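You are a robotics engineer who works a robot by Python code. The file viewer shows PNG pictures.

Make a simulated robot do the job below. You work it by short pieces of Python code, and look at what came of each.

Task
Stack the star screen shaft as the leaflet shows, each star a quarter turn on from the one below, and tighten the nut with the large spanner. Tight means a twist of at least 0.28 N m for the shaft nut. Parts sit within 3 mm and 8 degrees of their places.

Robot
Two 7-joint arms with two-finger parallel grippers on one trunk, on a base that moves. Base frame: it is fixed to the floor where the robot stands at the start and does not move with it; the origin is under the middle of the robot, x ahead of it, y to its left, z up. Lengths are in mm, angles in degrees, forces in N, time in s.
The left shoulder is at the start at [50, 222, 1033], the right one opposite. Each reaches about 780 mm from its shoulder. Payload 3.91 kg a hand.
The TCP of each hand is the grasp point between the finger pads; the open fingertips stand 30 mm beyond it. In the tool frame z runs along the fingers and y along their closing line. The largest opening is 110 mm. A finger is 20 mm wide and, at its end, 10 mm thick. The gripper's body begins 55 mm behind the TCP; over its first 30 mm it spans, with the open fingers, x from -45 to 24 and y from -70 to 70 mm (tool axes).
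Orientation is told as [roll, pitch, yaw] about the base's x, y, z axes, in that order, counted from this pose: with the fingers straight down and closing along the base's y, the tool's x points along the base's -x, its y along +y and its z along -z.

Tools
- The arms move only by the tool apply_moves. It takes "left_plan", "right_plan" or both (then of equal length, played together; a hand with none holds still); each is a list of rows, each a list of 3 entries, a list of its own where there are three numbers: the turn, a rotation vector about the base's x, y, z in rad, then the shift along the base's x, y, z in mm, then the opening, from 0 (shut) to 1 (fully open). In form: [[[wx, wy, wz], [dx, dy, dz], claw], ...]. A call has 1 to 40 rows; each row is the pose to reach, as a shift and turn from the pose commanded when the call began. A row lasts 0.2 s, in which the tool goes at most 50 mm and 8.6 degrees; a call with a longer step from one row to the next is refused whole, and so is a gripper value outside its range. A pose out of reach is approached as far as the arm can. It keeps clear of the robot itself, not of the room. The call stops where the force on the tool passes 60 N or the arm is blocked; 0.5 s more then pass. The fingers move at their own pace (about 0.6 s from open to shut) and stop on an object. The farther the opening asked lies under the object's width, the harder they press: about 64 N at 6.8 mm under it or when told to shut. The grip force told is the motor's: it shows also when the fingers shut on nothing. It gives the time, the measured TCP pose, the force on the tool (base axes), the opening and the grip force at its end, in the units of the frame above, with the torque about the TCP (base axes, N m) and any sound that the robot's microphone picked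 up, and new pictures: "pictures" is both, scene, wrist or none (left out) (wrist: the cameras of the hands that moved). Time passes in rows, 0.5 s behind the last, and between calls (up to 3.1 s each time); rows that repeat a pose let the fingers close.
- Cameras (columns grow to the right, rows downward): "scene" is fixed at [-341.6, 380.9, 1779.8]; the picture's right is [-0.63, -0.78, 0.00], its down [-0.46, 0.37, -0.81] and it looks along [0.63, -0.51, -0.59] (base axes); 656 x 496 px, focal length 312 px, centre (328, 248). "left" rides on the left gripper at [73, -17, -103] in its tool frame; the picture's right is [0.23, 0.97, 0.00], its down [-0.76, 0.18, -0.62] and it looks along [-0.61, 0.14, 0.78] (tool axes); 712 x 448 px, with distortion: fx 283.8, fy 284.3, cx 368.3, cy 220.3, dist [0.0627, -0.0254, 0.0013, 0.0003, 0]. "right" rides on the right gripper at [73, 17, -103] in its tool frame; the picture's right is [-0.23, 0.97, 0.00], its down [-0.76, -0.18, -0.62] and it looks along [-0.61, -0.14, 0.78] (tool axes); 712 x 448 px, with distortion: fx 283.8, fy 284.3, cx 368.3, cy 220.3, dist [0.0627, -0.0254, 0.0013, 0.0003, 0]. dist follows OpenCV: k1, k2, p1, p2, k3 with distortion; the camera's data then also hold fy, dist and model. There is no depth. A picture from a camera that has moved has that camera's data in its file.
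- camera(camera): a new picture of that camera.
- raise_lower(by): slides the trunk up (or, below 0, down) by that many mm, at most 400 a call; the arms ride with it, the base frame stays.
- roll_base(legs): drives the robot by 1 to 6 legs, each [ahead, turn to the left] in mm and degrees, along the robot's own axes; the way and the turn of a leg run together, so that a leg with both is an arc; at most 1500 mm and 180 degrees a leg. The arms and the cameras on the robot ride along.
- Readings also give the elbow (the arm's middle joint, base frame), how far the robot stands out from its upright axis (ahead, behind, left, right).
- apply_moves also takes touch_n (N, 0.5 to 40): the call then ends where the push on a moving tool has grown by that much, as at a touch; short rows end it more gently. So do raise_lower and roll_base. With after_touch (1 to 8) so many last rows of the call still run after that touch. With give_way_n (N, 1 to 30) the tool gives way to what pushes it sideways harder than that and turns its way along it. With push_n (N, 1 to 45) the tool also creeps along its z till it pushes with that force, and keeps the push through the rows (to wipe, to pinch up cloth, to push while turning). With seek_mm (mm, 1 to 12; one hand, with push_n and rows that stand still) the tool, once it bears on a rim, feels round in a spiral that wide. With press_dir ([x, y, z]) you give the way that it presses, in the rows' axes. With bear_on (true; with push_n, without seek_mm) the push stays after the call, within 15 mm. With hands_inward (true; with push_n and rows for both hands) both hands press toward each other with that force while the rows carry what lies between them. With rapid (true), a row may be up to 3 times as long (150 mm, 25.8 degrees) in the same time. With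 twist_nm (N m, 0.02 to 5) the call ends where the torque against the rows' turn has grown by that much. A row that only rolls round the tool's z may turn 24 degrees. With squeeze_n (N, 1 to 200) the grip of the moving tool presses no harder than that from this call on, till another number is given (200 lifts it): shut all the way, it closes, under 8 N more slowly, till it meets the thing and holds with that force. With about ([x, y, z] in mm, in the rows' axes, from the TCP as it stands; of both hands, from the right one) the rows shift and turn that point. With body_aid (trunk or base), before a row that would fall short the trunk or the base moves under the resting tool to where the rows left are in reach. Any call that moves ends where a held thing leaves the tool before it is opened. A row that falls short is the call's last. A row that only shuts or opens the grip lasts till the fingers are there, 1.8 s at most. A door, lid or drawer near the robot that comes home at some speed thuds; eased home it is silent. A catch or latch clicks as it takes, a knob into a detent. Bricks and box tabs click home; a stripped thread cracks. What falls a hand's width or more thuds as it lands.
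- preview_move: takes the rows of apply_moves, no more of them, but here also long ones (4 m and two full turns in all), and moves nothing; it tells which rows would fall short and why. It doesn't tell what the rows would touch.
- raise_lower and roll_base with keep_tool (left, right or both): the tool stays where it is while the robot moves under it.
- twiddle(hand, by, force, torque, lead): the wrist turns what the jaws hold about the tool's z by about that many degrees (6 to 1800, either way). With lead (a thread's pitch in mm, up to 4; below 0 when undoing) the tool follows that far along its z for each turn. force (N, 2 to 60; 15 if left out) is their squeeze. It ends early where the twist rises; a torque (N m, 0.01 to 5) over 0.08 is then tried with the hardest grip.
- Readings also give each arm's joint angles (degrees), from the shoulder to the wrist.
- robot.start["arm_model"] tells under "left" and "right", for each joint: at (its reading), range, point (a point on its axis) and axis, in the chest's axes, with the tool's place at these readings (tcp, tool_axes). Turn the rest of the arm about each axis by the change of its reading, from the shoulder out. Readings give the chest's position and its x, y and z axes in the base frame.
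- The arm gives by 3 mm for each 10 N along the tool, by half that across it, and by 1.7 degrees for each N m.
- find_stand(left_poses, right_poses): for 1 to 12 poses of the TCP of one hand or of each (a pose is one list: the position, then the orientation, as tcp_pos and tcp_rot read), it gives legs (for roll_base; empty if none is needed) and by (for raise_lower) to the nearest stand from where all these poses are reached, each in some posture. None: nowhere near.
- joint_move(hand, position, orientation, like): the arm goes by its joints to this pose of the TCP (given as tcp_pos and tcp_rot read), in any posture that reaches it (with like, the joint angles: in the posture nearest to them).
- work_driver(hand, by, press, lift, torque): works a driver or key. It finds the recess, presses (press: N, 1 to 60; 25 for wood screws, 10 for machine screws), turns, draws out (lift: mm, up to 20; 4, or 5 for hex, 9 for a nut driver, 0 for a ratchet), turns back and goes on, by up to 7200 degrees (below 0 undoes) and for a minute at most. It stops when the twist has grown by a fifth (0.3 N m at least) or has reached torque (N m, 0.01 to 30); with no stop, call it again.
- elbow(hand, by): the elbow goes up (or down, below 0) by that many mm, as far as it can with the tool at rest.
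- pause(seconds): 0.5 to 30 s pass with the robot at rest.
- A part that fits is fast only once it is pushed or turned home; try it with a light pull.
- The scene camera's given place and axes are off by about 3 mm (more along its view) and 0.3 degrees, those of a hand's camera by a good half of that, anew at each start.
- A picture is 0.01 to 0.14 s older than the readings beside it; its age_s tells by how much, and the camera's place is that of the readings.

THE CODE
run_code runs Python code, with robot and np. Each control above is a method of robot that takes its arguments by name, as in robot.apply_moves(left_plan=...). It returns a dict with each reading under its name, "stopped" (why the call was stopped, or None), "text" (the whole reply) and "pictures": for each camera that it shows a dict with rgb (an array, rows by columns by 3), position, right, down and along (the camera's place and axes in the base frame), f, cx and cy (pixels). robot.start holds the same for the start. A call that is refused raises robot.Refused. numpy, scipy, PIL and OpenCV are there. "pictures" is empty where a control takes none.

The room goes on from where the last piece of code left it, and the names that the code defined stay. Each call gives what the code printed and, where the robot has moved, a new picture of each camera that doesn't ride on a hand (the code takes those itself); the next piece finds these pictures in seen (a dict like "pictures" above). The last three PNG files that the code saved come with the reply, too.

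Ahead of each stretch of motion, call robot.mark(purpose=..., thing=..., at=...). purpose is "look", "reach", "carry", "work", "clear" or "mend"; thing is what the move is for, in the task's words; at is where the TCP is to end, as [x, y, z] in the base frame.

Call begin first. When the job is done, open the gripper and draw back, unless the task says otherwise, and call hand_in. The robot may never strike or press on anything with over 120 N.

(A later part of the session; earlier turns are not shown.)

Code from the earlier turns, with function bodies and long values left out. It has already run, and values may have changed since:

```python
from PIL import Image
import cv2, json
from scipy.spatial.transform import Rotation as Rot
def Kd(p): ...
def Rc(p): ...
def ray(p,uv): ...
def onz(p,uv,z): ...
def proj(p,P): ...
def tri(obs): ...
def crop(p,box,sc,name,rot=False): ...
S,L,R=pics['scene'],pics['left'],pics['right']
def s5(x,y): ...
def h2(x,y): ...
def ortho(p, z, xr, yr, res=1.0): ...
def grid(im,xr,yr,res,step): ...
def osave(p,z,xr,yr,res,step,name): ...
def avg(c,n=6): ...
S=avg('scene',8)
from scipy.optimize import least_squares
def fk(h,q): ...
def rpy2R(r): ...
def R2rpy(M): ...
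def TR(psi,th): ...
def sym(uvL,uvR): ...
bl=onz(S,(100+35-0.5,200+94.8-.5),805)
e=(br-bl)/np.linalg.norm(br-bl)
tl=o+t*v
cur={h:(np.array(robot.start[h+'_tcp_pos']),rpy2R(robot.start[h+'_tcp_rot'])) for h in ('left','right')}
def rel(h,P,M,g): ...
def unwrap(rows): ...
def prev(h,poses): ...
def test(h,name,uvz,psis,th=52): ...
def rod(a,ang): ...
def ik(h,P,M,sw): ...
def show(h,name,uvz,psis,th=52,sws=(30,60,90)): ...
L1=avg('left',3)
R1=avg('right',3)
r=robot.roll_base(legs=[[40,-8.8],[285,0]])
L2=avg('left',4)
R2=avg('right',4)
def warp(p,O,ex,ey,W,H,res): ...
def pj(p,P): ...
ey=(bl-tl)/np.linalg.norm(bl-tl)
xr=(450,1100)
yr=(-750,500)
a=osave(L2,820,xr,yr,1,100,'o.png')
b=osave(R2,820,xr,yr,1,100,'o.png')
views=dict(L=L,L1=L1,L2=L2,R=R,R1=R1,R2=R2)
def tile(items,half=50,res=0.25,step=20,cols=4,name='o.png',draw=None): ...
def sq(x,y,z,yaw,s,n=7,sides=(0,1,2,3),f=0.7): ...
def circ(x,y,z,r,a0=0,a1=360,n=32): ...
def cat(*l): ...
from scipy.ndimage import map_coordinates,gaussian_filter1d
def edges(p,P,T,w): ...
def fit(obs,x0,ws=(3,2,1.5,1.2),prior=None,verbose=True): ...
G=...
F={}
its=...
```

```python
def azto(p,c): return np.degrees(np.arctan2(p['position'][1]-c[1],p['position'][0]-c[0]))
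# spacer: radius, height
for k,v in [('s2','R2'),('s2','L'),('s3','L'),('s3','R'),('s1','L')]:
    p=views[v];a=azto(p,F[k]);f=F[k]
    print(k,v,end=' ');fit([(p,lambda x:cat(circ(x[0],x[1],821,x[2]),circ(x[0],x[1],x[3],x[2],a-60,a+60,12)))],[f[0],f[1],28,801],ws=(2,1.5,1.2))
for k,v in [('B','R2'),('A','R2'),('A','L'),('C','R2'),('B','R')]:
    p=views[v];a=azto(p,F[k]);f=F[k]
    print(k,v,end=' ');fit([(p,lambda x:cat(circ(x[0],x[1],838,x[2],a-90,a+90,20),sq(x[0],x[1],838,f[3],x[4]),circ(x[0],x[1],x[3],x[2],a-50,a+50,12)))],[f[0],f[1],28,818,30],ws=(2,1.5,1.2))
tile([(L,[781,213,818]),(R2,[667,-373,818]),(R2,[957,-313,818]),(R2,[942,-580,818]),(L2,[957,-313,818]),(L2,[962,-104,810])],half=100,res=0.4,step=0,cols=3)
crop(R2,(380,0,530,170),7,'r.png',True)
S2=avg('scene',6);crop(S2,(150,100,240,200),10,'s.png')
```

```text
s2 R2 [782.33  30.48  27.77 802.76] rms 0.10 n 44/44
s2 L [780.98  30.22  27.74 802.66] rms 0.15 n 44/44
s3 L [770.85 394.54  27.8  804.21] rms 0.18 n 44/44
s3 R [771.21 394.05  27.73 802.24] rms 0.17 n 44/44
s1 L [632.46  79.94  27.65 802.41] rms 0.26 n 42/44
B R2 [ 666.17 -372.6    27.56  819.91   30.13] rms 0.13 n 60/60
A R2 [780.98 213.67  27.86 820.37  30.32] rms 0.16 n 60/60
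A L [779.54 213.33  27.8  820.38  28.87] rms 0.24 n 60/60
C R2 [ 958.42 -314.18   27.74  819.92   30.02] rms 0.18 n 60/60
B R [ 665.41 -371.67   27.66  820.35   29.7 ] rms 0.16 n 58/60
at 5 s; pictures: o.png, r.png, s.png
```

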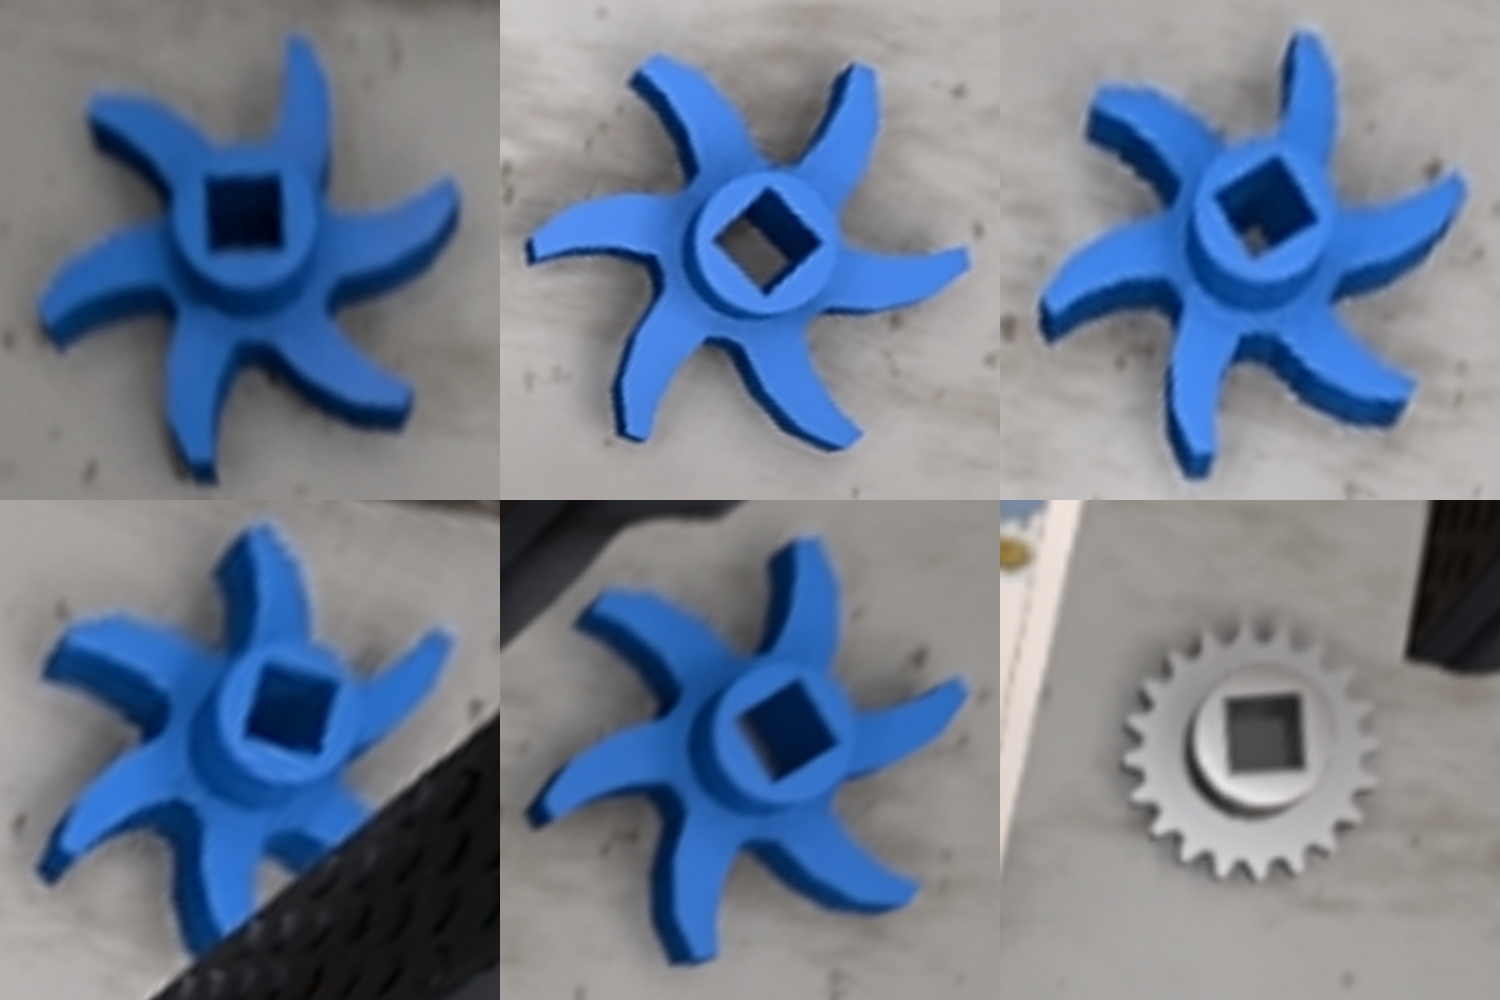

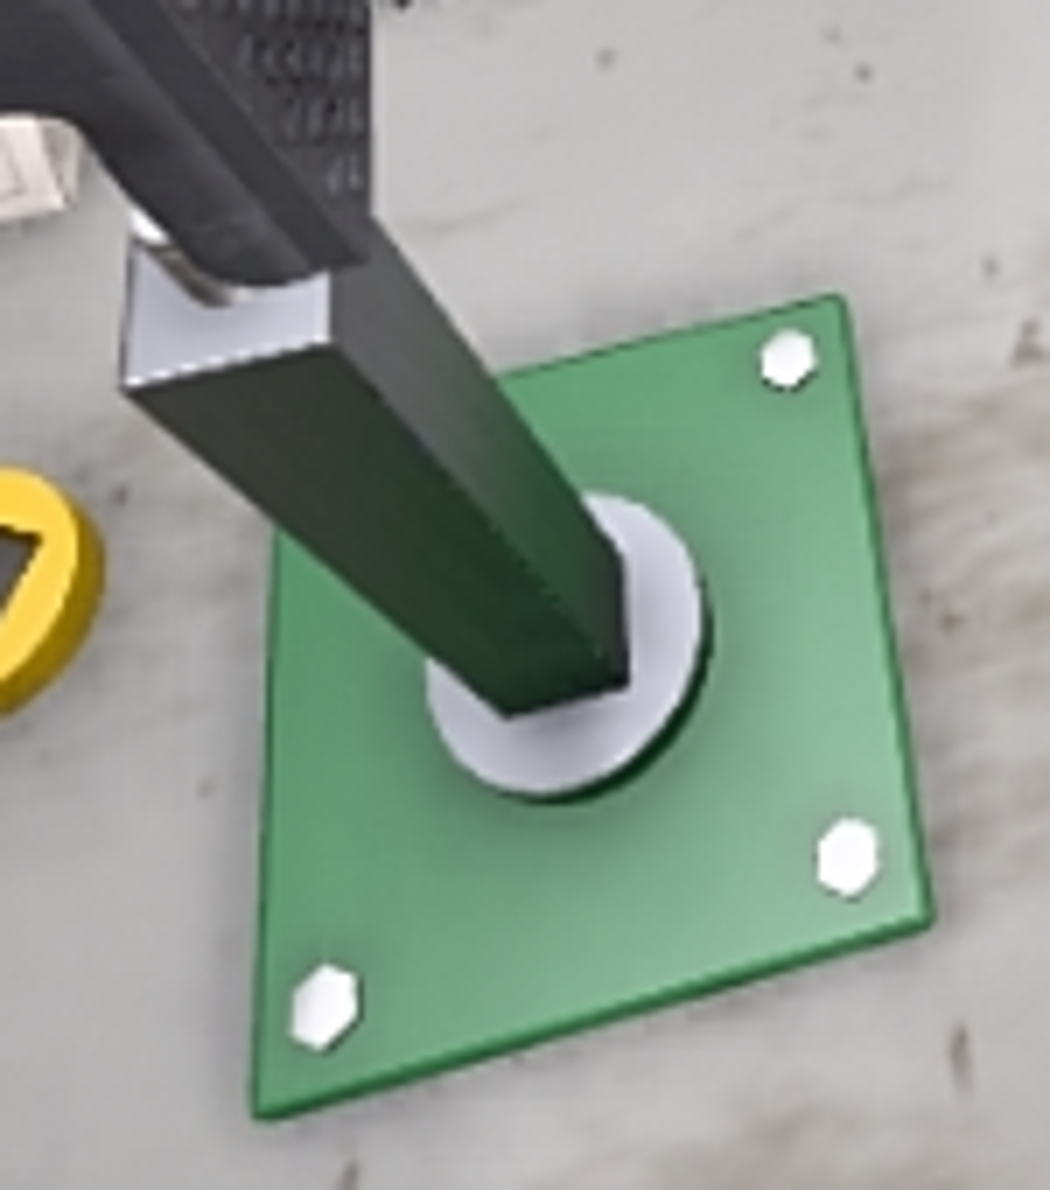

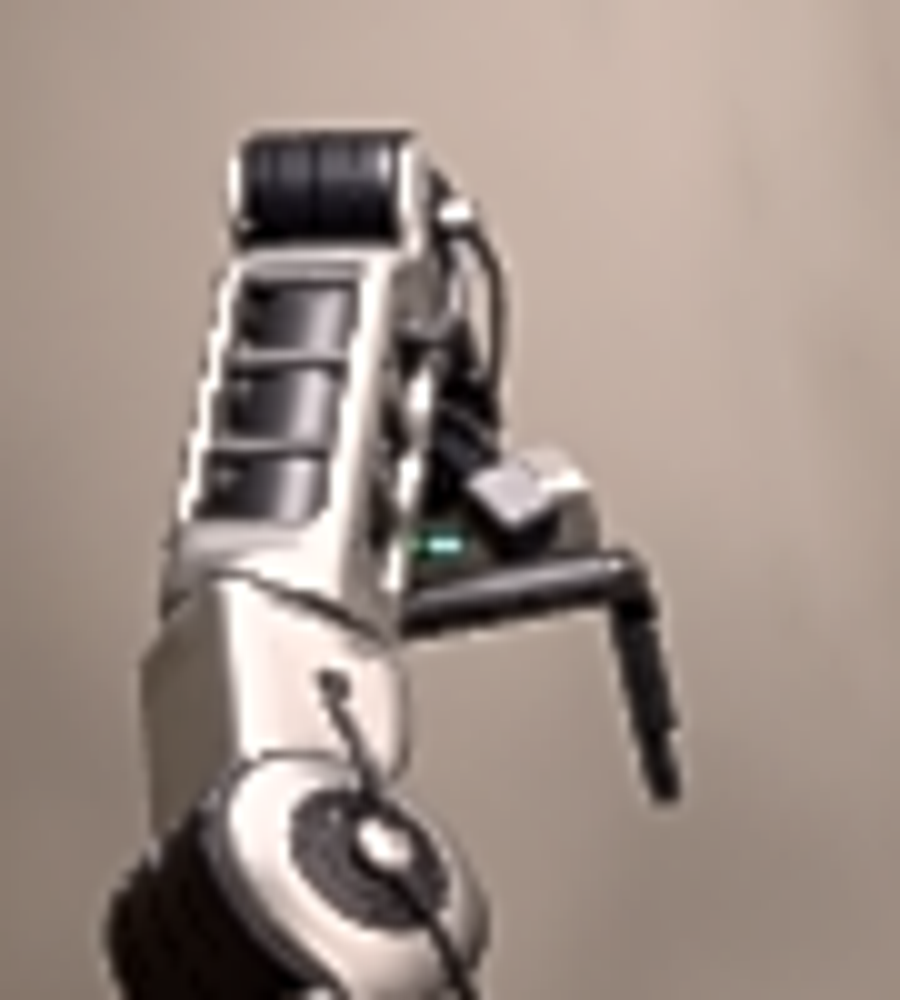

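```python
def vedges(x,y,yaw,s,z0,z1,ks,n=12):
    P=[]
    for k in ks:
        a=np.radians(yaw+45+90*k)
        for z in np.linspace(z0,z1,n): P.append([x+s/2**.5*np.cos(a),y+s/2**.5*np.sin(a),z])
    return np.array(P),np.tile([0,0,1.],(len(P),1))
def c7(x,y): return (380+(1050-x)/7-0.5,(1190-y)/7-0.5)
print('bolt nr',tri([(R2,c7(848,856)),(L,h2(288,218)),(R,h2(776,477))]))
print('bolt nl',tri([(R2,c7(324,1005)),(L,h2(440,271)),(R,h2(889,471))]))
b=[onz(R2,c7(*q),816) for q in [(324,1005),(848,856),(788,358)]];print(b,(b[0]+b[2])/2)
pl=fit([(R2,lambda x:cat(sq(x[0],x[1],810,x[2],x[3],15,(1,2,3),.9)))],[709,-105,-8.9,148])
cl=fit([(R2,lambda x:circ(x[0],x[1],x[2],x[3],100,340,20)),(R1,lambda x:circ(x[0],x[1],x[2],x[3],100,260,20)),(L,lambda x:circ(x[0],x[1],x[2],x[3],120,220,12))],[709,-105,824,32])
for z in (1040,1045,1050,1055):
    a,b_=onz(R2,c7(122,388),z),onz(R2,c7(330,340),z);d=a-b_;print(z,a,b_,np.linalg.norm(d),np.degrees(np.arctan2(-d[0],d[1])),(a+b_)/2+np.array([d[1],-d[0],0])/2)
a,b_=onz(R2,c7(506,720),823),onz(R2,c7(630,685),823);d=a-b_;print(np.linalg.norm(d),(a+b_)/2+np.array([d[1],-d[0],0])/2)
```

```text
bolt nr (array([ 643.8, -154.1,  816.5]), [array([-0.2, -0.4]), array([0.3, 0.4]), array([-0.1,  0.1])])
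bolt nl (array([661.5, -39.9, 816.9]), [array([-0.3, -0.6]), array([0.2, 0.7]), array([-0.1, -0. ])])
[array([662.6 , -39.34, 816.  ]), array([ 644.61, -153.96,  816.  ]), array([ 759.07, -171.92,  816.  ])] [ 710.83 -105.63  816.  ]
[ 709.02 -103.92   -8.83  147.72] rms 0.09 n 40/45
[ 711.04 -105.23  828.66   32.05] rms 0.33 n 50/52
1040 [ 708.95  -82.72 1040.  ] [ 704.12 -112.89 1040.  ] 30.554593215884132 -9.093273754089024 [ 721.62 -100.22 1040.  ]
1045 [ 706.49  -84.38 1045.  ] [ 701.74 -114.07 1045.  ] 30.070521713731356 -9.093273754088958 [ 718.96 -101.6  1045.  ]
1050 [ 704.03  -86.03 1050.  ] [ 699.35 -115.24 1050.  ] 29.586450211578544 -9.093273754088898 [ 716.3  -102.97 1050.  ]
1055 [ 701.57  -87.68 1055.  ] [ 696.97 -116.42 1055.  ] 29.10237870942574 -9.093273754088836 [ 713.63 -104.35 1055.  ]
28.839285592986474 [ 712.9  -104.14  823.  ]
at 5 s; pictures: none, as the robot has not moved
```

```python
from scipy.interpolate import PchipInterpolator
from scipy.spatial.transform import Slerp
last=r
def upd(r):
    global last
    last=r
    for h in ('left','right'):
        if h+'_tcp_pos' in r: cur[h]=(np.array(r[h+'_tcp_pos'],float),rpy2R(r[h+'_tcp_rot']))
upd(r)
grip=dict(left=1.0,right=1.0)
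def rep(r,hs=('left','right')):
    print('t',r.get('time'),'stopped:',r['stopped'],'| base',r.get('robot x, y, heading'),'chest',r.get('chest position'))
    for h in hs:
        if h+'_tcp_pos' in r:
            print(' ',h,r[h+'_tcp_pos'],'psi/th/roll',ptr(rpy2R(r[h+'_tcp_rot'])).round(1),'F',r[h+'_force'],'T',r[h+'_torque'],'w',r[h+'_gripper_width'],'g',r[h+'_grasp_force'],'\n    q',r[h+'_joint angles'],'el',r[h+'_elbow'])
    for l in r['text'].split('\n'):
        if not l.startswith(('time','left_tcp','right_tcp','left_force:','right_force:','left_torque:','right_torque:','left_gr','right_gr','left_joint','right_joint','left_elbow','right_elbow','trunk travel','robot x','stands out','chest')): print('  >>',l)
def ptr(M):
    y=M[:,1];psi=np.degrees(np.arctan2(y[0],-y[1]));d=np.array([np.cos(np.radians(psi)),np.sin(np.radians(psi)),0])
    return np.array([psi,np.degrees(np.arctan2(M[:,2]@d,-M[2,2])),np.degrees(np.arcsin(y[2]))])
def dirv(psi): return np.array([np.cos(np.radians(psi)),np.sin(np.radians(psi)),0.])
def dense(h,wps,v,w):
    """wps: list of (P,M,g[,v]); returns function of s (in rows at full speed) and length"""
    Ps=[cur[h][0]];Ms=[cur[h][1]];gs=[grip[h]];s=[0]
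    for wp in wps:
        P=np.array(wp[0],float);M=Ms[-1] if wp[1] is None else wp[1];g=gs[-1] if wp[2] is None else wp[2]
        vv=wp[3] if len(wp)>3 else v
        s.append(s[-1]+max(np.linalg.norm(P-Ps[-1])/vv,np.degrees(Rot.from_matrix(M@Ms[-1].T).magnitude())/w,abs(g-gs[-1])*3,0.05))
        Ps.append(P);Ms.append(M);gs.append(g)
    s=np.array(s);fp=PchipInterpolator(s,np.array(Ps));fr=Slerp(s,Rot.from_matrix(np.array(Ms)))
    ss=np.linspace(0,s[-1],400);PP=fp(ss)
    ds=np.maximum(np.diff(ss),np.linalg.norm(np.diff(PP,axis=0),axis=1)/46)
    cs=np.r_[0,np.cumsum(ds)]
    def f(u):
        a=float(np.clip(np.interp(u*cs[-1],cs,ss),0,s[-1]));return fp(a),fr(a).as_matrix(),float(np.interp(a,s,gs))
    return f,cs[-1]
def plan(left=None,right=None,v=42,w=8.0):
    fs={h:dense(h,wp,v,w) for h,wp in (('left',left),('right',right)) if wp}
    Lm=max(l for f,l in fs.values());n=1
    while True:
        sp=np.minimum(1,np.minimum((np.arange(n)+1)/2.5,(n-np.arange(n))/3.0))
        if sp.sum()>=Lm: break
        n+=1
    us=np.cumsum(sp)/sp.sum()
    return {h:[f(u) for u in us] for h,(f,l) in fs.items()}
def rows(pl): return {h+'_plan':unwrap([rel(h,*q) for q in ps]) for h,ps in pl.items()}
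def check(pl):
    n=len(next(iter(pl.values())));k=1 if n<=40 else 2
    t=robot.preview_move(**rows({h:ps[::-1][::k][::-1] for h,ps in pl.items()}))['text'];print(n,'rows:',t);return t.startswith('every')
def run(pl,**kw):
    n=len(next(iter(pl.values())))
    for i in range(0,n,40):
        part={h:ps[i:i+40] for h,ps in pl.items()}
        r=robot.apply_moves(**rows(part),**kw);upd(r)
        for h in part: grip[h]=part[h][-1][2]
        if r['stopped']: break
    rep(r,tuple(pl));return r
def go(left=None,right=None,v=42,w=8.0,**kw):
    pl=plan(left,right,v,w)
    if not check(pl): raise RuntimeError('preview failed')
    return run(pl,**kw)
TH=55;FO=14
def low(th): return 10*np.sin(np.radians(th))+30*np.cos(np.radians(th))
def gpose(c,zfloor,psi,th=TH,gap=3): return np.array([c[0],c[1],zfloor+gap+low(th)])-FO*dirv(psi),TR(psi,th)
SH=np.array([711.5,-105.3,1058]);SY=-8.85;ZT=802.5
up=np.array([0,0,1.])
PC,MC=gpose([958,-314],820.5,27);Ps1,Ms1=gpose([632,80],ZT,-95)
pl=plan(left=[([700,130,1060],TR(-115,40),0.8),(Ps1+55*up-10*dirv(-95),Ms1,0.75)],right=[([800,-320,1080],TR(70,38),0.8),(PC+55*up-10*dirv(27),MC,0.75)])
check(pl)
pre=[(P,M) for P,M,g in pl['right'][3::4]]
Pt,Mt=gpose(SH,1110,76.4);Pb,_=gpose(SH,846,76.4)
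print(prev('right',pre+[(PC,MC),(PC+100*up,MC),(Pt,Mt),(Pb,Mt),(Pb-80*Mt[:,2],Mt)]))
pre=[(P,M) for P,M,g in pl['left'][3::4]]
print(prev('left',pre+[(Ps1,Ms1),(Ps1+100*up,Ms1),(Ps1+300*up,Ms1)]))
```

```text
21 rows: every row is in reach
every row is in reach
every row is in reach
at 5 s; pictures: scene
```

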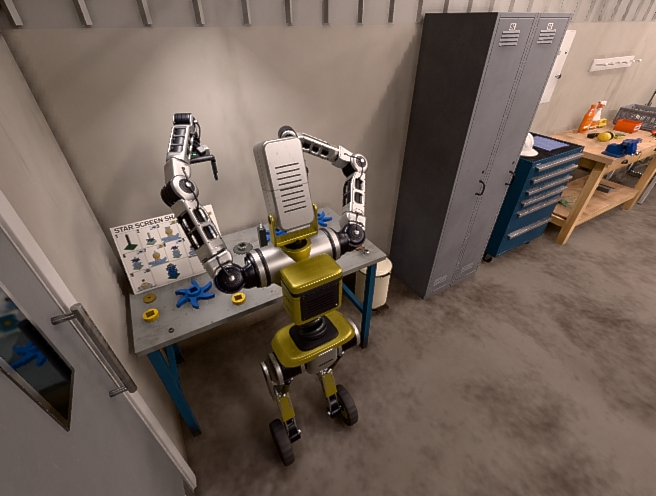

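```python
robot.mark(purpose='reach',thing='first star',at=PC.round().tolist())
r=run(pl)
Ra=avg('right',3);La=avg('left',3)
crop(La,(0,0,712,330),2,'l.png');crop(Ra,(0,0,712,330),2,'r.png')
```

```text
t 9.5 stopped: None | base [324.4, -46.8, -8.7] chest [323.9, -48.0, 1132.4]
  left [635.0, 104.2, 886.4] psi/th/roll [-94.9  54.9   0.1] F [0.2, -0.3, 0.1] T [0.02, 0.03, 0.0] w 83.9 g 0.0 
    q [106.0, 88.8, -138.0, 128.4, -47.0, 37.5, -85.5] el [478.0, 452.7, 1126.9]
  right [935.5, -323.7, 906.1] psi/th/roll [26.9 55.   0.1] F [0.2, 0.4, 0.1] T [-0.01, 0.02, -0.02] w 84.2 g 0.1 
    q [96.9, 37.4, -125.9, 75.9, -53.3, 6.7, -23.8] el [554.4, -478.2, 1151.8]
  >> left joints allow a turn about the tool's z of: [80.0, -250.0]
  >> right joints allow a turn about the tool's z of: [300.0, -160.0]
at 10 s; pictures: scene, l.png, r.png
```

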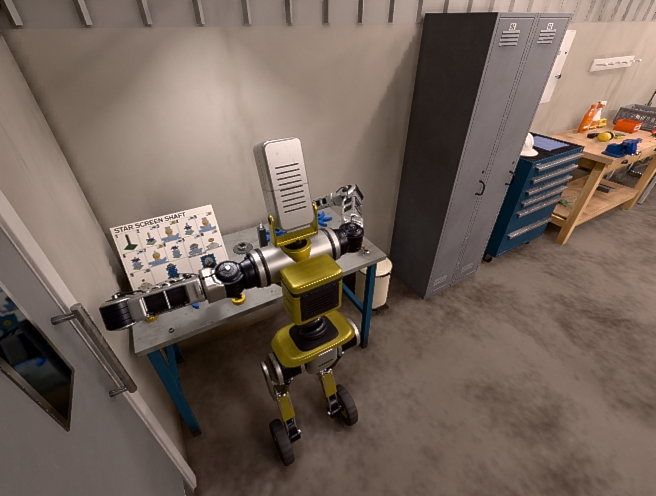

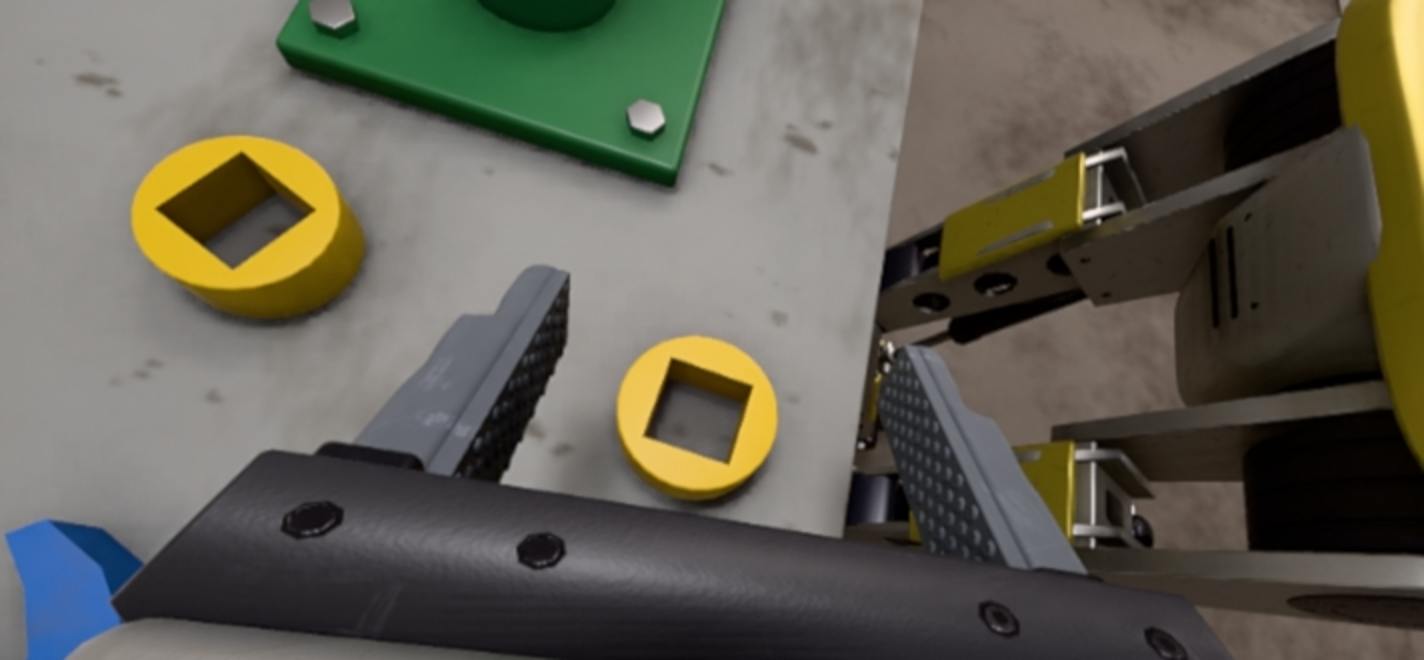

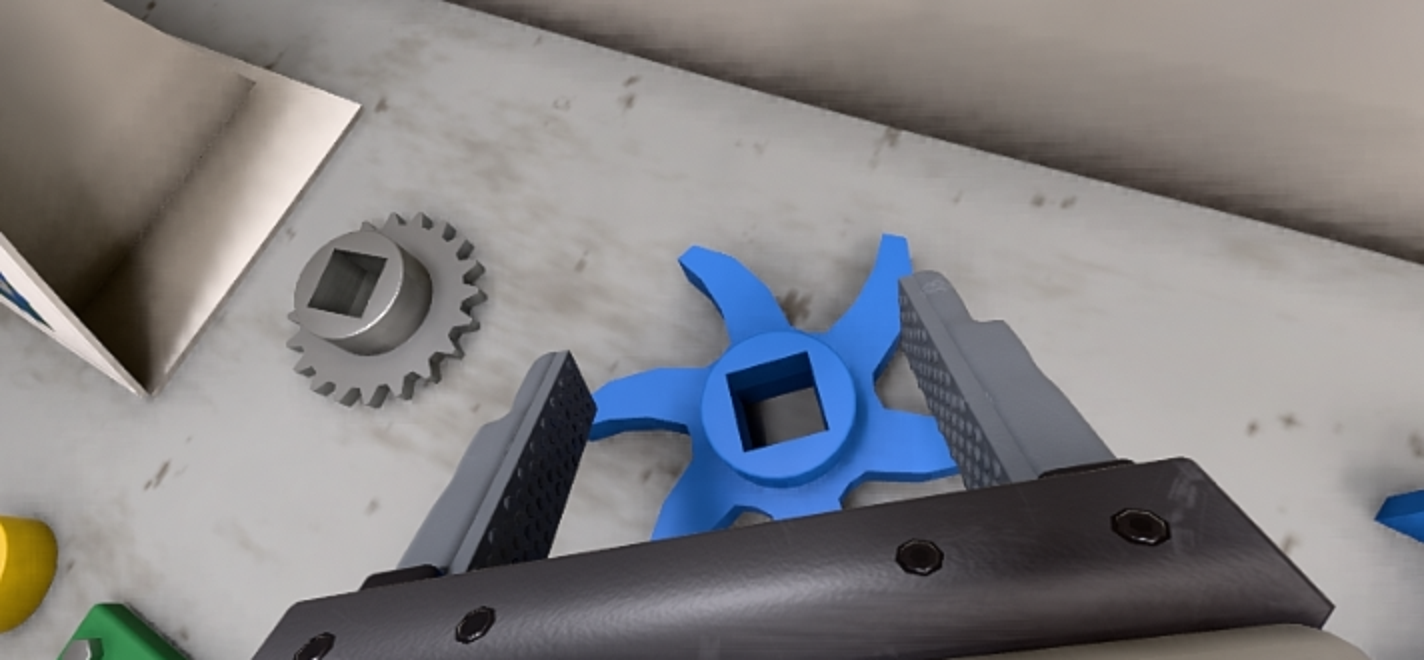

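```python
print(r['stands out'])
def uv(P): return np.array([P@dirv(SY),P@dirv(SY+90),P[2]]).round(0)
for nm,p,q in [('frame foot L',L,h2(908,92)),('frame foot L2',L,h2(922,62)),('wall foot',L,h2(880,175)),('frame foot R',R,h2(1113,50)),('R2',R,h2(1122,14)),('wall foot R',R,h2(1100,160)),('door foot',L,h2(985,58))]:
    print(nm,uv(onz(p,q,0)))
# door handle on plane v=const
for vv in (560,600,640):
    out=[]
    for q in [(73,305),(133,390)]:
        o,v=ray(S,q);n=dirv(SY+90);out.append(uv(o+v*(vv-o@n)/(v@n)))
    print(vv,out)
def part(p,c,z,yaw,R=28,s=30,free=False,**k):
    if free: return fit([(p,lambda x:cat(circ(x[0],x[1],x[2],R,n=40),sq(x[0],x[1],x[2],x[3],x[4],11,f=.8)))],[c[0],c[1],z,yaw,s],ws=(6,3,2,1.5),**k)
    return fit([(p,lambda x:cat(circ(x[0],x[1],z,x[2],n=40),sq(x[0],x[1],z,x[3],x[4],11,f=.8)))],[c[0],c[1],R,yaw,s],ws=(6,3,2,1.5),**k)
fC=part(Ra,[958,-314],838.5,31.7);part(Ra,[958,-314],838.5,31.7,free=True)
f1=part(La,[632,80],820.5,-13.9);part(La,[632,80],820.5,-13.9,free=True)
part(La,[782,30],820.5,-34.9)
part(Ra,[962,-104],829,3.5,R=26)
def toch(P,M):
    A=np.array(last['chest axes']);return A@(np.array(P)-np.array(last['chest position'])),A@M
for sw in (70,90,110,120,130,140):
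    for P in (cur['right'][0],PC):
        q,el=ik('right',*toch(P,MC),sw);print(sw,q.round(0),el.round(0))
```

```text
[701.0, 293.0, 582.0, 463.0]
frame foot L [413. 598.   0.]
frame foot L2 [362. 596.   0.]
wall foot [560. 626.   0.]
frame foot R [419. 598.   0.]
R2 [367. 596.   0.]
wall foot R [601. 634.   0.]
door foot [314. 702.   0.]
560 [array([ 274.,  560., 1291.]), array([280., 560., 946.])]
600 [array([ 388.,  600., 1208.]), array([394., 600., 805.])]
640 [array([ 501.,  640., 1125.]), array([509., 640., 664.])]
[ 960.26 -315.29   26.9    31.76   30.07] rms 0.42 n 84/84
[ 962.55 -313.55  830.86   31.76   31.31] rms 0.42 n 84/84
[634.27  82.18  27.83 -13.65  30.51] rms 0.11 n 84/84
[634.15  81.78 819.35 -13.65  30.7 ] rms 0.11 n 84/84
[784.07  31.97  27.74 -34.34  30.41] rms 0.26 n 84/84
[ 964.46 -108.97   27.06    3.17   29.96] rms 0.34 n 83/84
70 [  60.   39.  -62.   75. -106.   36.  -10.] [ 263. -397. -114.]
70 [  56.   34.  -64.   66. -102.   30.  -19.] [ 268. -375. -135.]
90 [ 75.  42. -88.  75. -94.  24.  -6.] [ 275. -408.  -60.]
90 [ 69.  37. -88.  66. -87.  19. -17.] [ 283. -385.  -89.]
110 [  91.   40. -115.   75.  -75.   12.  -10.] [ 290. -400.   -6.]
110 [  82.   35. -113.   66.  -56.    9.  -31.] [ 301. -378.  -43.]
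120 [  97.   37. -127.   75.  -48.    6.  -28.] [ 297. -388.   19.]
120 [  88.   33. -124.   66.  -10.    5.  -69.] [ 309. -368.  -22.]
130 [ 103.   33. -138.   75.   25.    5.  -94.] [ 304. -372.   42.]
130 [  92.   29. -135.   66.   46.    7. -118.] [ 317. -355.   -3.]
140 [ 107.   28. -148.   75.   67.   10. -128.] [ 311. -353.   61.]
140 [  96.   25. -145.   66.   71.   12. -135.] [ 325. -338.   14.]
at 10 s; pictures: none, as the robot has not moved
```

```python
print('handle end',uv(tri([(S,(131,391)),(L,h2(1352,88))])[0]),tri([(S,(131,391)),(L,h2(1352,88))])[1])
PC,MC=gpose([959.3,-314.8],820.5,27)
def hold(pl,h,g,n=1):
    P,M,_=pl[h][-1]
    for k in pl: pl[k]=pl[k]+[(P,M,g) if k==h else pl[k][-1]]*n
    return pl
pl=plan(right=[(PC+20*up,MC,None),(PC,MC,None)],v=18)
check(pl)
r=run(pl,touch_n=6)
Rb=avg('right',2)
part(Rb,[959.3,-314.8],838.5,31.7)
crop(Rb,(0,0,712,330),2,'r.png')
```

```text
handle end [296. 569. 922.] [array([1.2, 0.3]), array([1.6, 2.5])]
6 rows: every row is in reach
t 12.3 stopped: None | base [324.4, -46.8, -8.7] chest [324.0, -48.1, 1132.4]
  right [947.7, -322.9, 847.7] psi/th/roll [27.  55.   0.1] F [0.7, 0.1, -0.5] T [-0.01, 0.04, -0.02] w 84.2 g 0.2 
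    q [81.7, 34.8, -112.4, 65.0, -53.7, 9.1, -33.9] el [562.8, -466.6, 1089.6]
  >> right joints allow a turn about the tool's z of: [310.0, -150.0]
[ 960.47 -314.3    26.94   31.89   30.27] rms 0.49 n 84/84
at 12 s; pictures: scene, r.png
```

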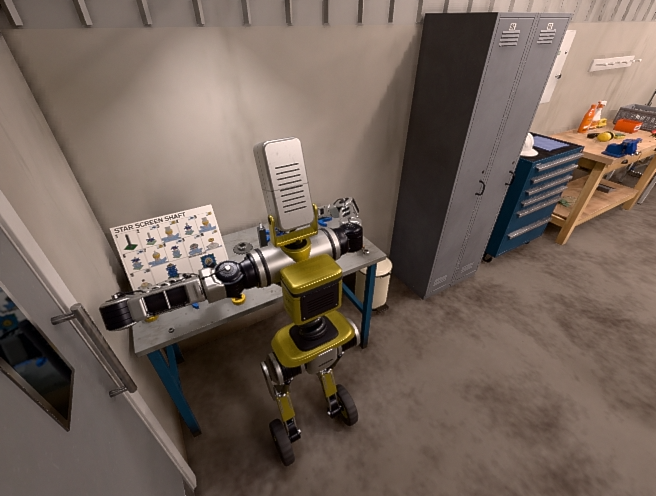

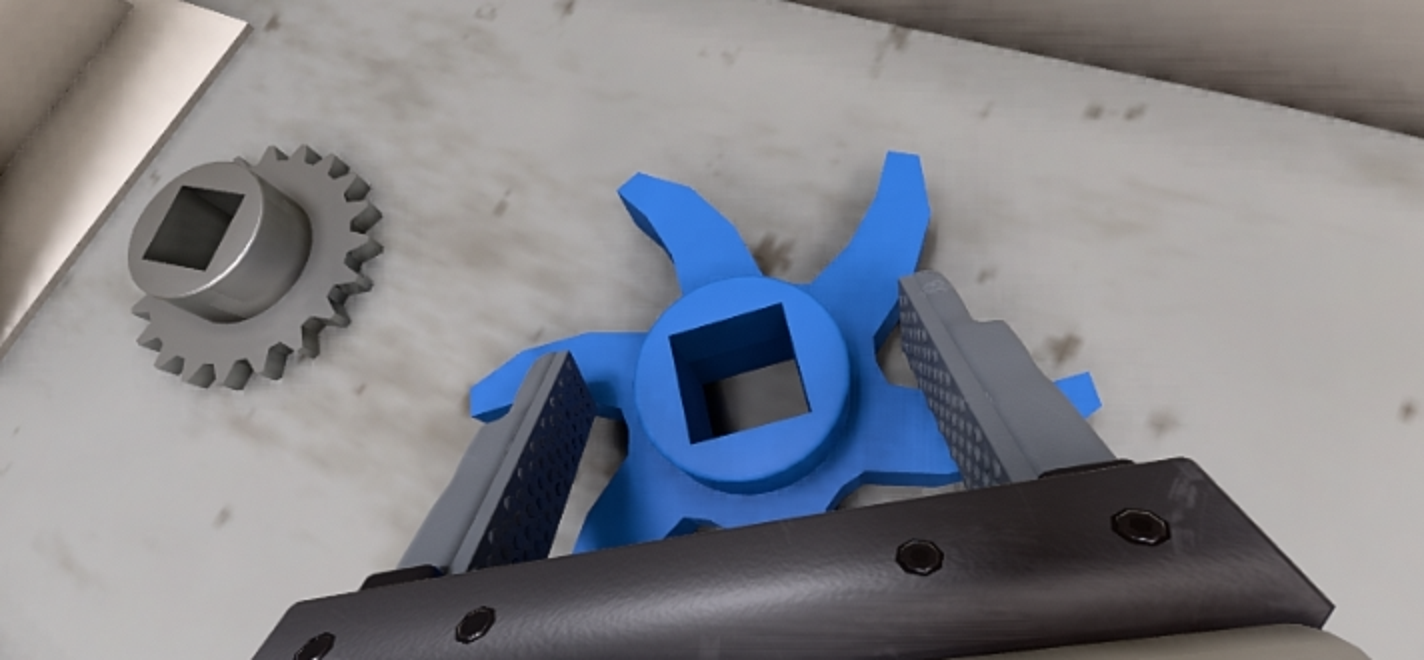

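```python
def close(h,g=0.0,**kw):
    r=robot.apply_moves(**{h+'_plan':[[[0,0,0],[0,0,0],g]]},**kw);upd(r);grip[h]=g;rep(r,(h,));return r
r=close('right')
Rc_=avg('right',3)
def hole(p,c,z,yaw,s=30.3,ws=(6,3,2,1.5)):
    return fit([(p,lambda x:sq(x[0],x[1],z,x[2],x[3],13,f=.85))],[c[0],c[1],yaw,s],ws=ws)
hC=hole(Rc_,[960,-314.8],838.5,31.7)
print(fit([(Rc_,lambda x:sq(hC[0],hC[1],x[0],hC[2],hC[3],9,sides=(0,),f=.7))],[802.5]))
print((np.r_[hC[:2],838.5]-cur['right'][0])@cur['right'][1])
crop(Rc_,(200,60,560,290),4,'r.png')
```

```text
t 13.2 stopped: None | base [324.4, -46.8, -8.7] chest [323.9, -48.1, 1132.4]
  right [947.2, -322.5, 847.5] psi/th/roll [27. 55.  0.] F [-0.6, 0.4, 0.3] T [0.06, -0.1, 0.05] w 54.8 g 63.9 
    q [81.7, 34.9, -112.3, 65.1, -53.7, 9.2, -34.0] el [562.8, -466.6, 1089.6]
  >> left_mean force: [-0.09, 0.08, -0.14]
  >> right_mean force: [0.07, -0.09, -0.09]
  >> right joints allow a turn about the tool's z of: [310.0, -150.0]
[ 960.12 -313.56   32.09   30.26] rms 0.11 n 52/52
[803.16] rms 0.07 n 9/9
[803.16]
[ 1.56 -2.1  17.92]
at 13 s; pictures: scene, r.png
```

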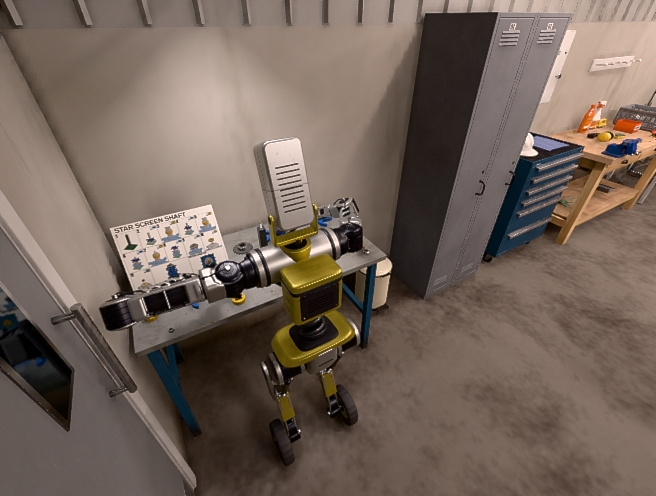

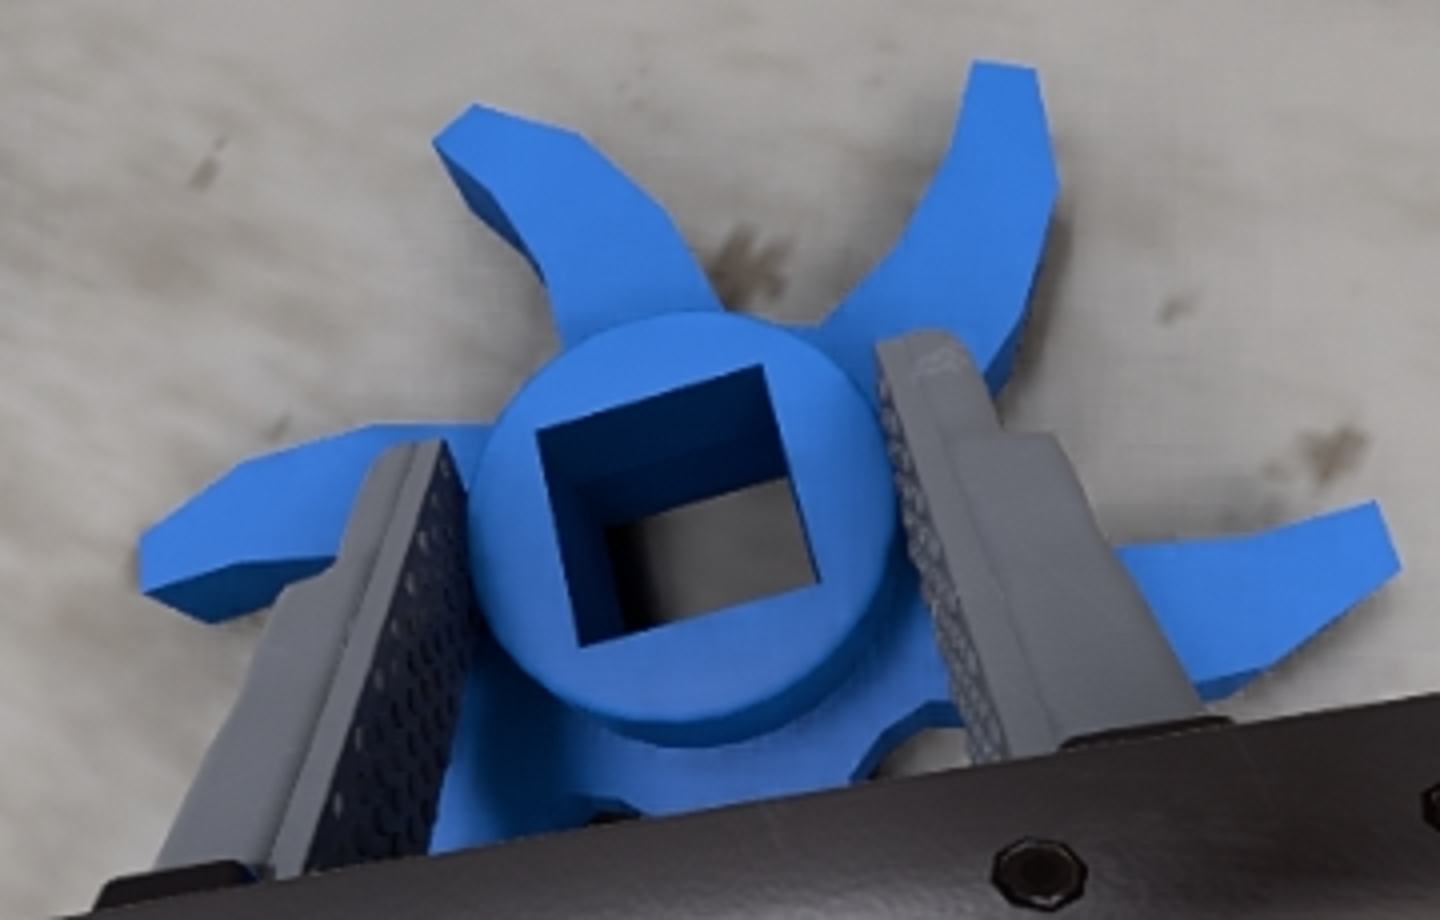

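```python
camoff=dict(right=np.array([0,2.1,0.]),left=np.zeros(3))
def shot(h,n=3):
    p=avg(h,n);p['position']=np.array(p['position'])+cur[h][1]@camoff[h];p['tcp']=cur[h];return p
def inhand(h,p,c,ztop,H,yaw):
    f=hole(p,c,ztop,yaw);P,M=cur[h]
    Mp=Rot.from_euler('z',f[2],degrees=True).as_matrix()
    d=dict(b=(np.r_[f[:2],ztop-H]-P)@M,M=M.T@Mp,H=H,s=f[3]);print('bottom in tool',d['b'],'dyaw',f[2]-ptr(M)[0]);return d
def place(d,B,yaw):
    M=Rot.from_euler('z',yaw,degrees=True).as_matrix()@d['M'].T
    return np.array(B,float)-M@d['b'],M
p=shot('right');held=inhand('right',p,[961,-315.5],838.5,36,32);p_grasp=p
YP=SY+90
Pt,Mt=place(held,[SH[0],SH[1],1100],YP);print(Pt,ptr(Mt))
robot.mark(purpose='carry',thing='first star',at=place(held,[SH[0],SH[1],828],YP)[0].round().tolist())
P0=cur['right'][0]
r=go(right=[(P0+45*up,None,None,25),(*place(held,[835,-280,1030],60),None),(Pt-110*dirv(76),Mt,None)],v=38)
Rd=shot('right')
crop(Rd,(200,0,560,290),4,'r.png')
```

```text
[ 961.07 -315.43   32.07   30.27] rms 0.11 n 52/52
bottom in tool [-27.93  -0.    38.57] dyaw 5.070826216184436
[ 707.76 -120.41 1145.  ] [76.08 55.    0.  ]
14 rows: every row is in reach
t 16.5 stopped: None | base [324.4, -46.8, -8.7] chest [324.0, -48.1, 1132.6]
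  right [680.3, -225.4, 1145.7] psi/th/roll [76.1 54.9  0.1] F [-0.2, 0.0, -2.2] T [-0.02, 0.02, -0.01] w 54.5 g 63.4 
    q [115.6, 65.7, -95.4, 116.4, -39.8, 56.0, -40.4] el [422.7, -557.8, 1190.9]
  >> right joints allow a turn about the tool's z of: [240.0, -140.0]
at 16 s; pictures: scene, r.png
```

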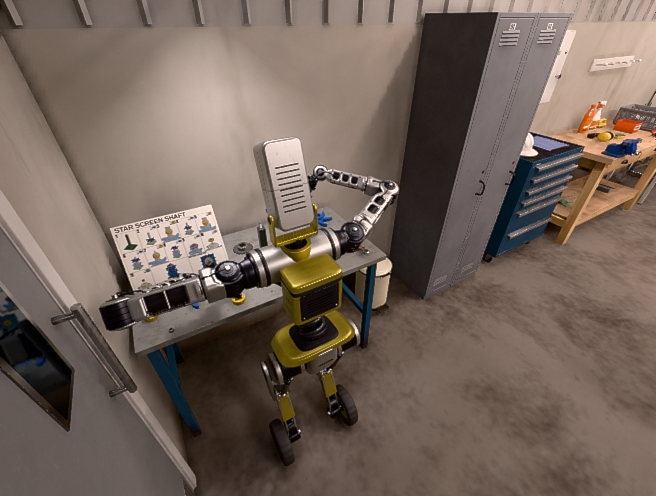

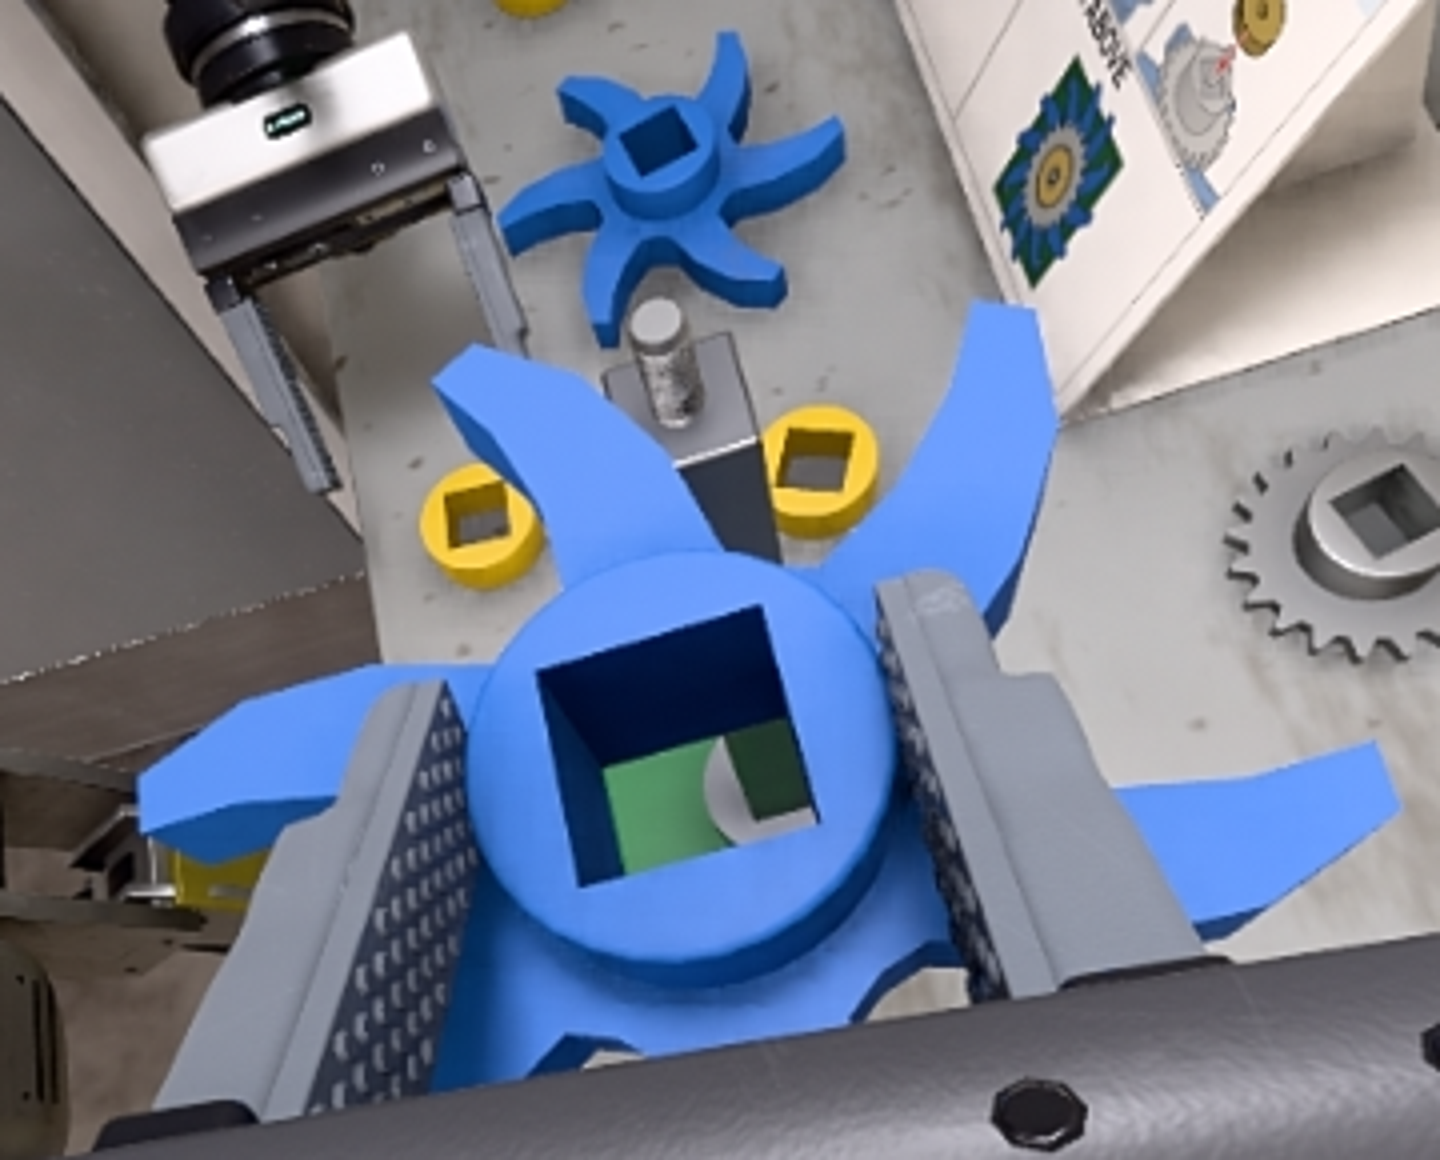

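```python
R2c=dict(R2);R2c['position']=R2['position']+2.1*dirv(81)
def c4(x,y): return (200+x/4-.5,y/4-.5)
print('near right corner (far-right of bench)',tri([(Rd,c4(759,437)),(R2c,c7(372,215))]))
for z in (1052,1055,1058,1061):
    a,b_,c_=[onz(Rd,c4(*q),z) for q in [(601,371),(733,332),(760,438)]]
    print(z,(a+c_)/2,np.linalg.norm(a-b_),np.linalg.norm(c_-b_))
    a,b_=onz(R2c,c7(122,388),z),onz(R2c,c7(330,340),z);d=a-b_;print('   ',np.linalg.norm(d),(a+b_)/2+np.array([d[1],-d[0],0])/2)
for z in (1075,1080,1085,1090): print(onz(Rd,c4(657,321),z))
# vertical edges
def m2(x): return vedges(x[0],x[1],SY,x[2],850,1040,(1,3),14)
def md(x): return cat(vedges(x[0],x[1],SY,x[2],1015,1050,(3,),10),vedges(x[0],x[1],SY,x[2],840,900,(2,),8))
print(fit([(R2c,m2),(Rd,md)],[712,-103,28.7]))
print('collar',fit([(R2c,lambda x:circ(x[0],x[1],x[2],x[3],100,340,20)),(Rd,lambda x:circ(x[0],x[1],x[2],x[3],125,220,12))],[711.5,-103,828,32]))
crop(Rd,(330,60,410,140),12,'r.png')
```

```text
near right corner (far-right of bench) (array([ 722.2, -119. , 1049.6]), [array([-2.4,  5.6]), array([3.3, 2.9])])
1052 [ 713.39 -100.13 1052.  ] 30.547260257116562 28.224723648679934
    29.39282161071744 [ 715.56 -101.45 1052.  ]
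1055 [ 713.02 -102.57 1055.  ] 30.113564314178088 27.824002011650567
    29.10237870942574 [ 713.96 -102.27 1055.  ]
1058 [ 712.66 -105.01 1058.  ] 29.679868371239507 27.423280374621182
    28.8119358081341 [ 712.36 -103.1  1058.  ]
1061 [ 712.29 -107.45 1061.  ] 29.24617242830092 27.022558737591815
    28.521492906842397 [ 710.77 -103.92 1061.  ]
[ 713.74  -98.75 1075.  ]
[ 713.04 -103.35 1080.  ]
[ 712.35 -107.95 1085.  ]
[ 711.65 -112.55 1090.  ]
[ 713.24 -102.31   29.44] rms 0.19 n 45/46
[ 713.24 -102.31   29.44]
[ 713.15 -102.36  822.66   32.35] rms 0.18 n 31/32
collar [ 713.15 -102.36  822.66   32.35]
at 16 s; pictures: r.png
```

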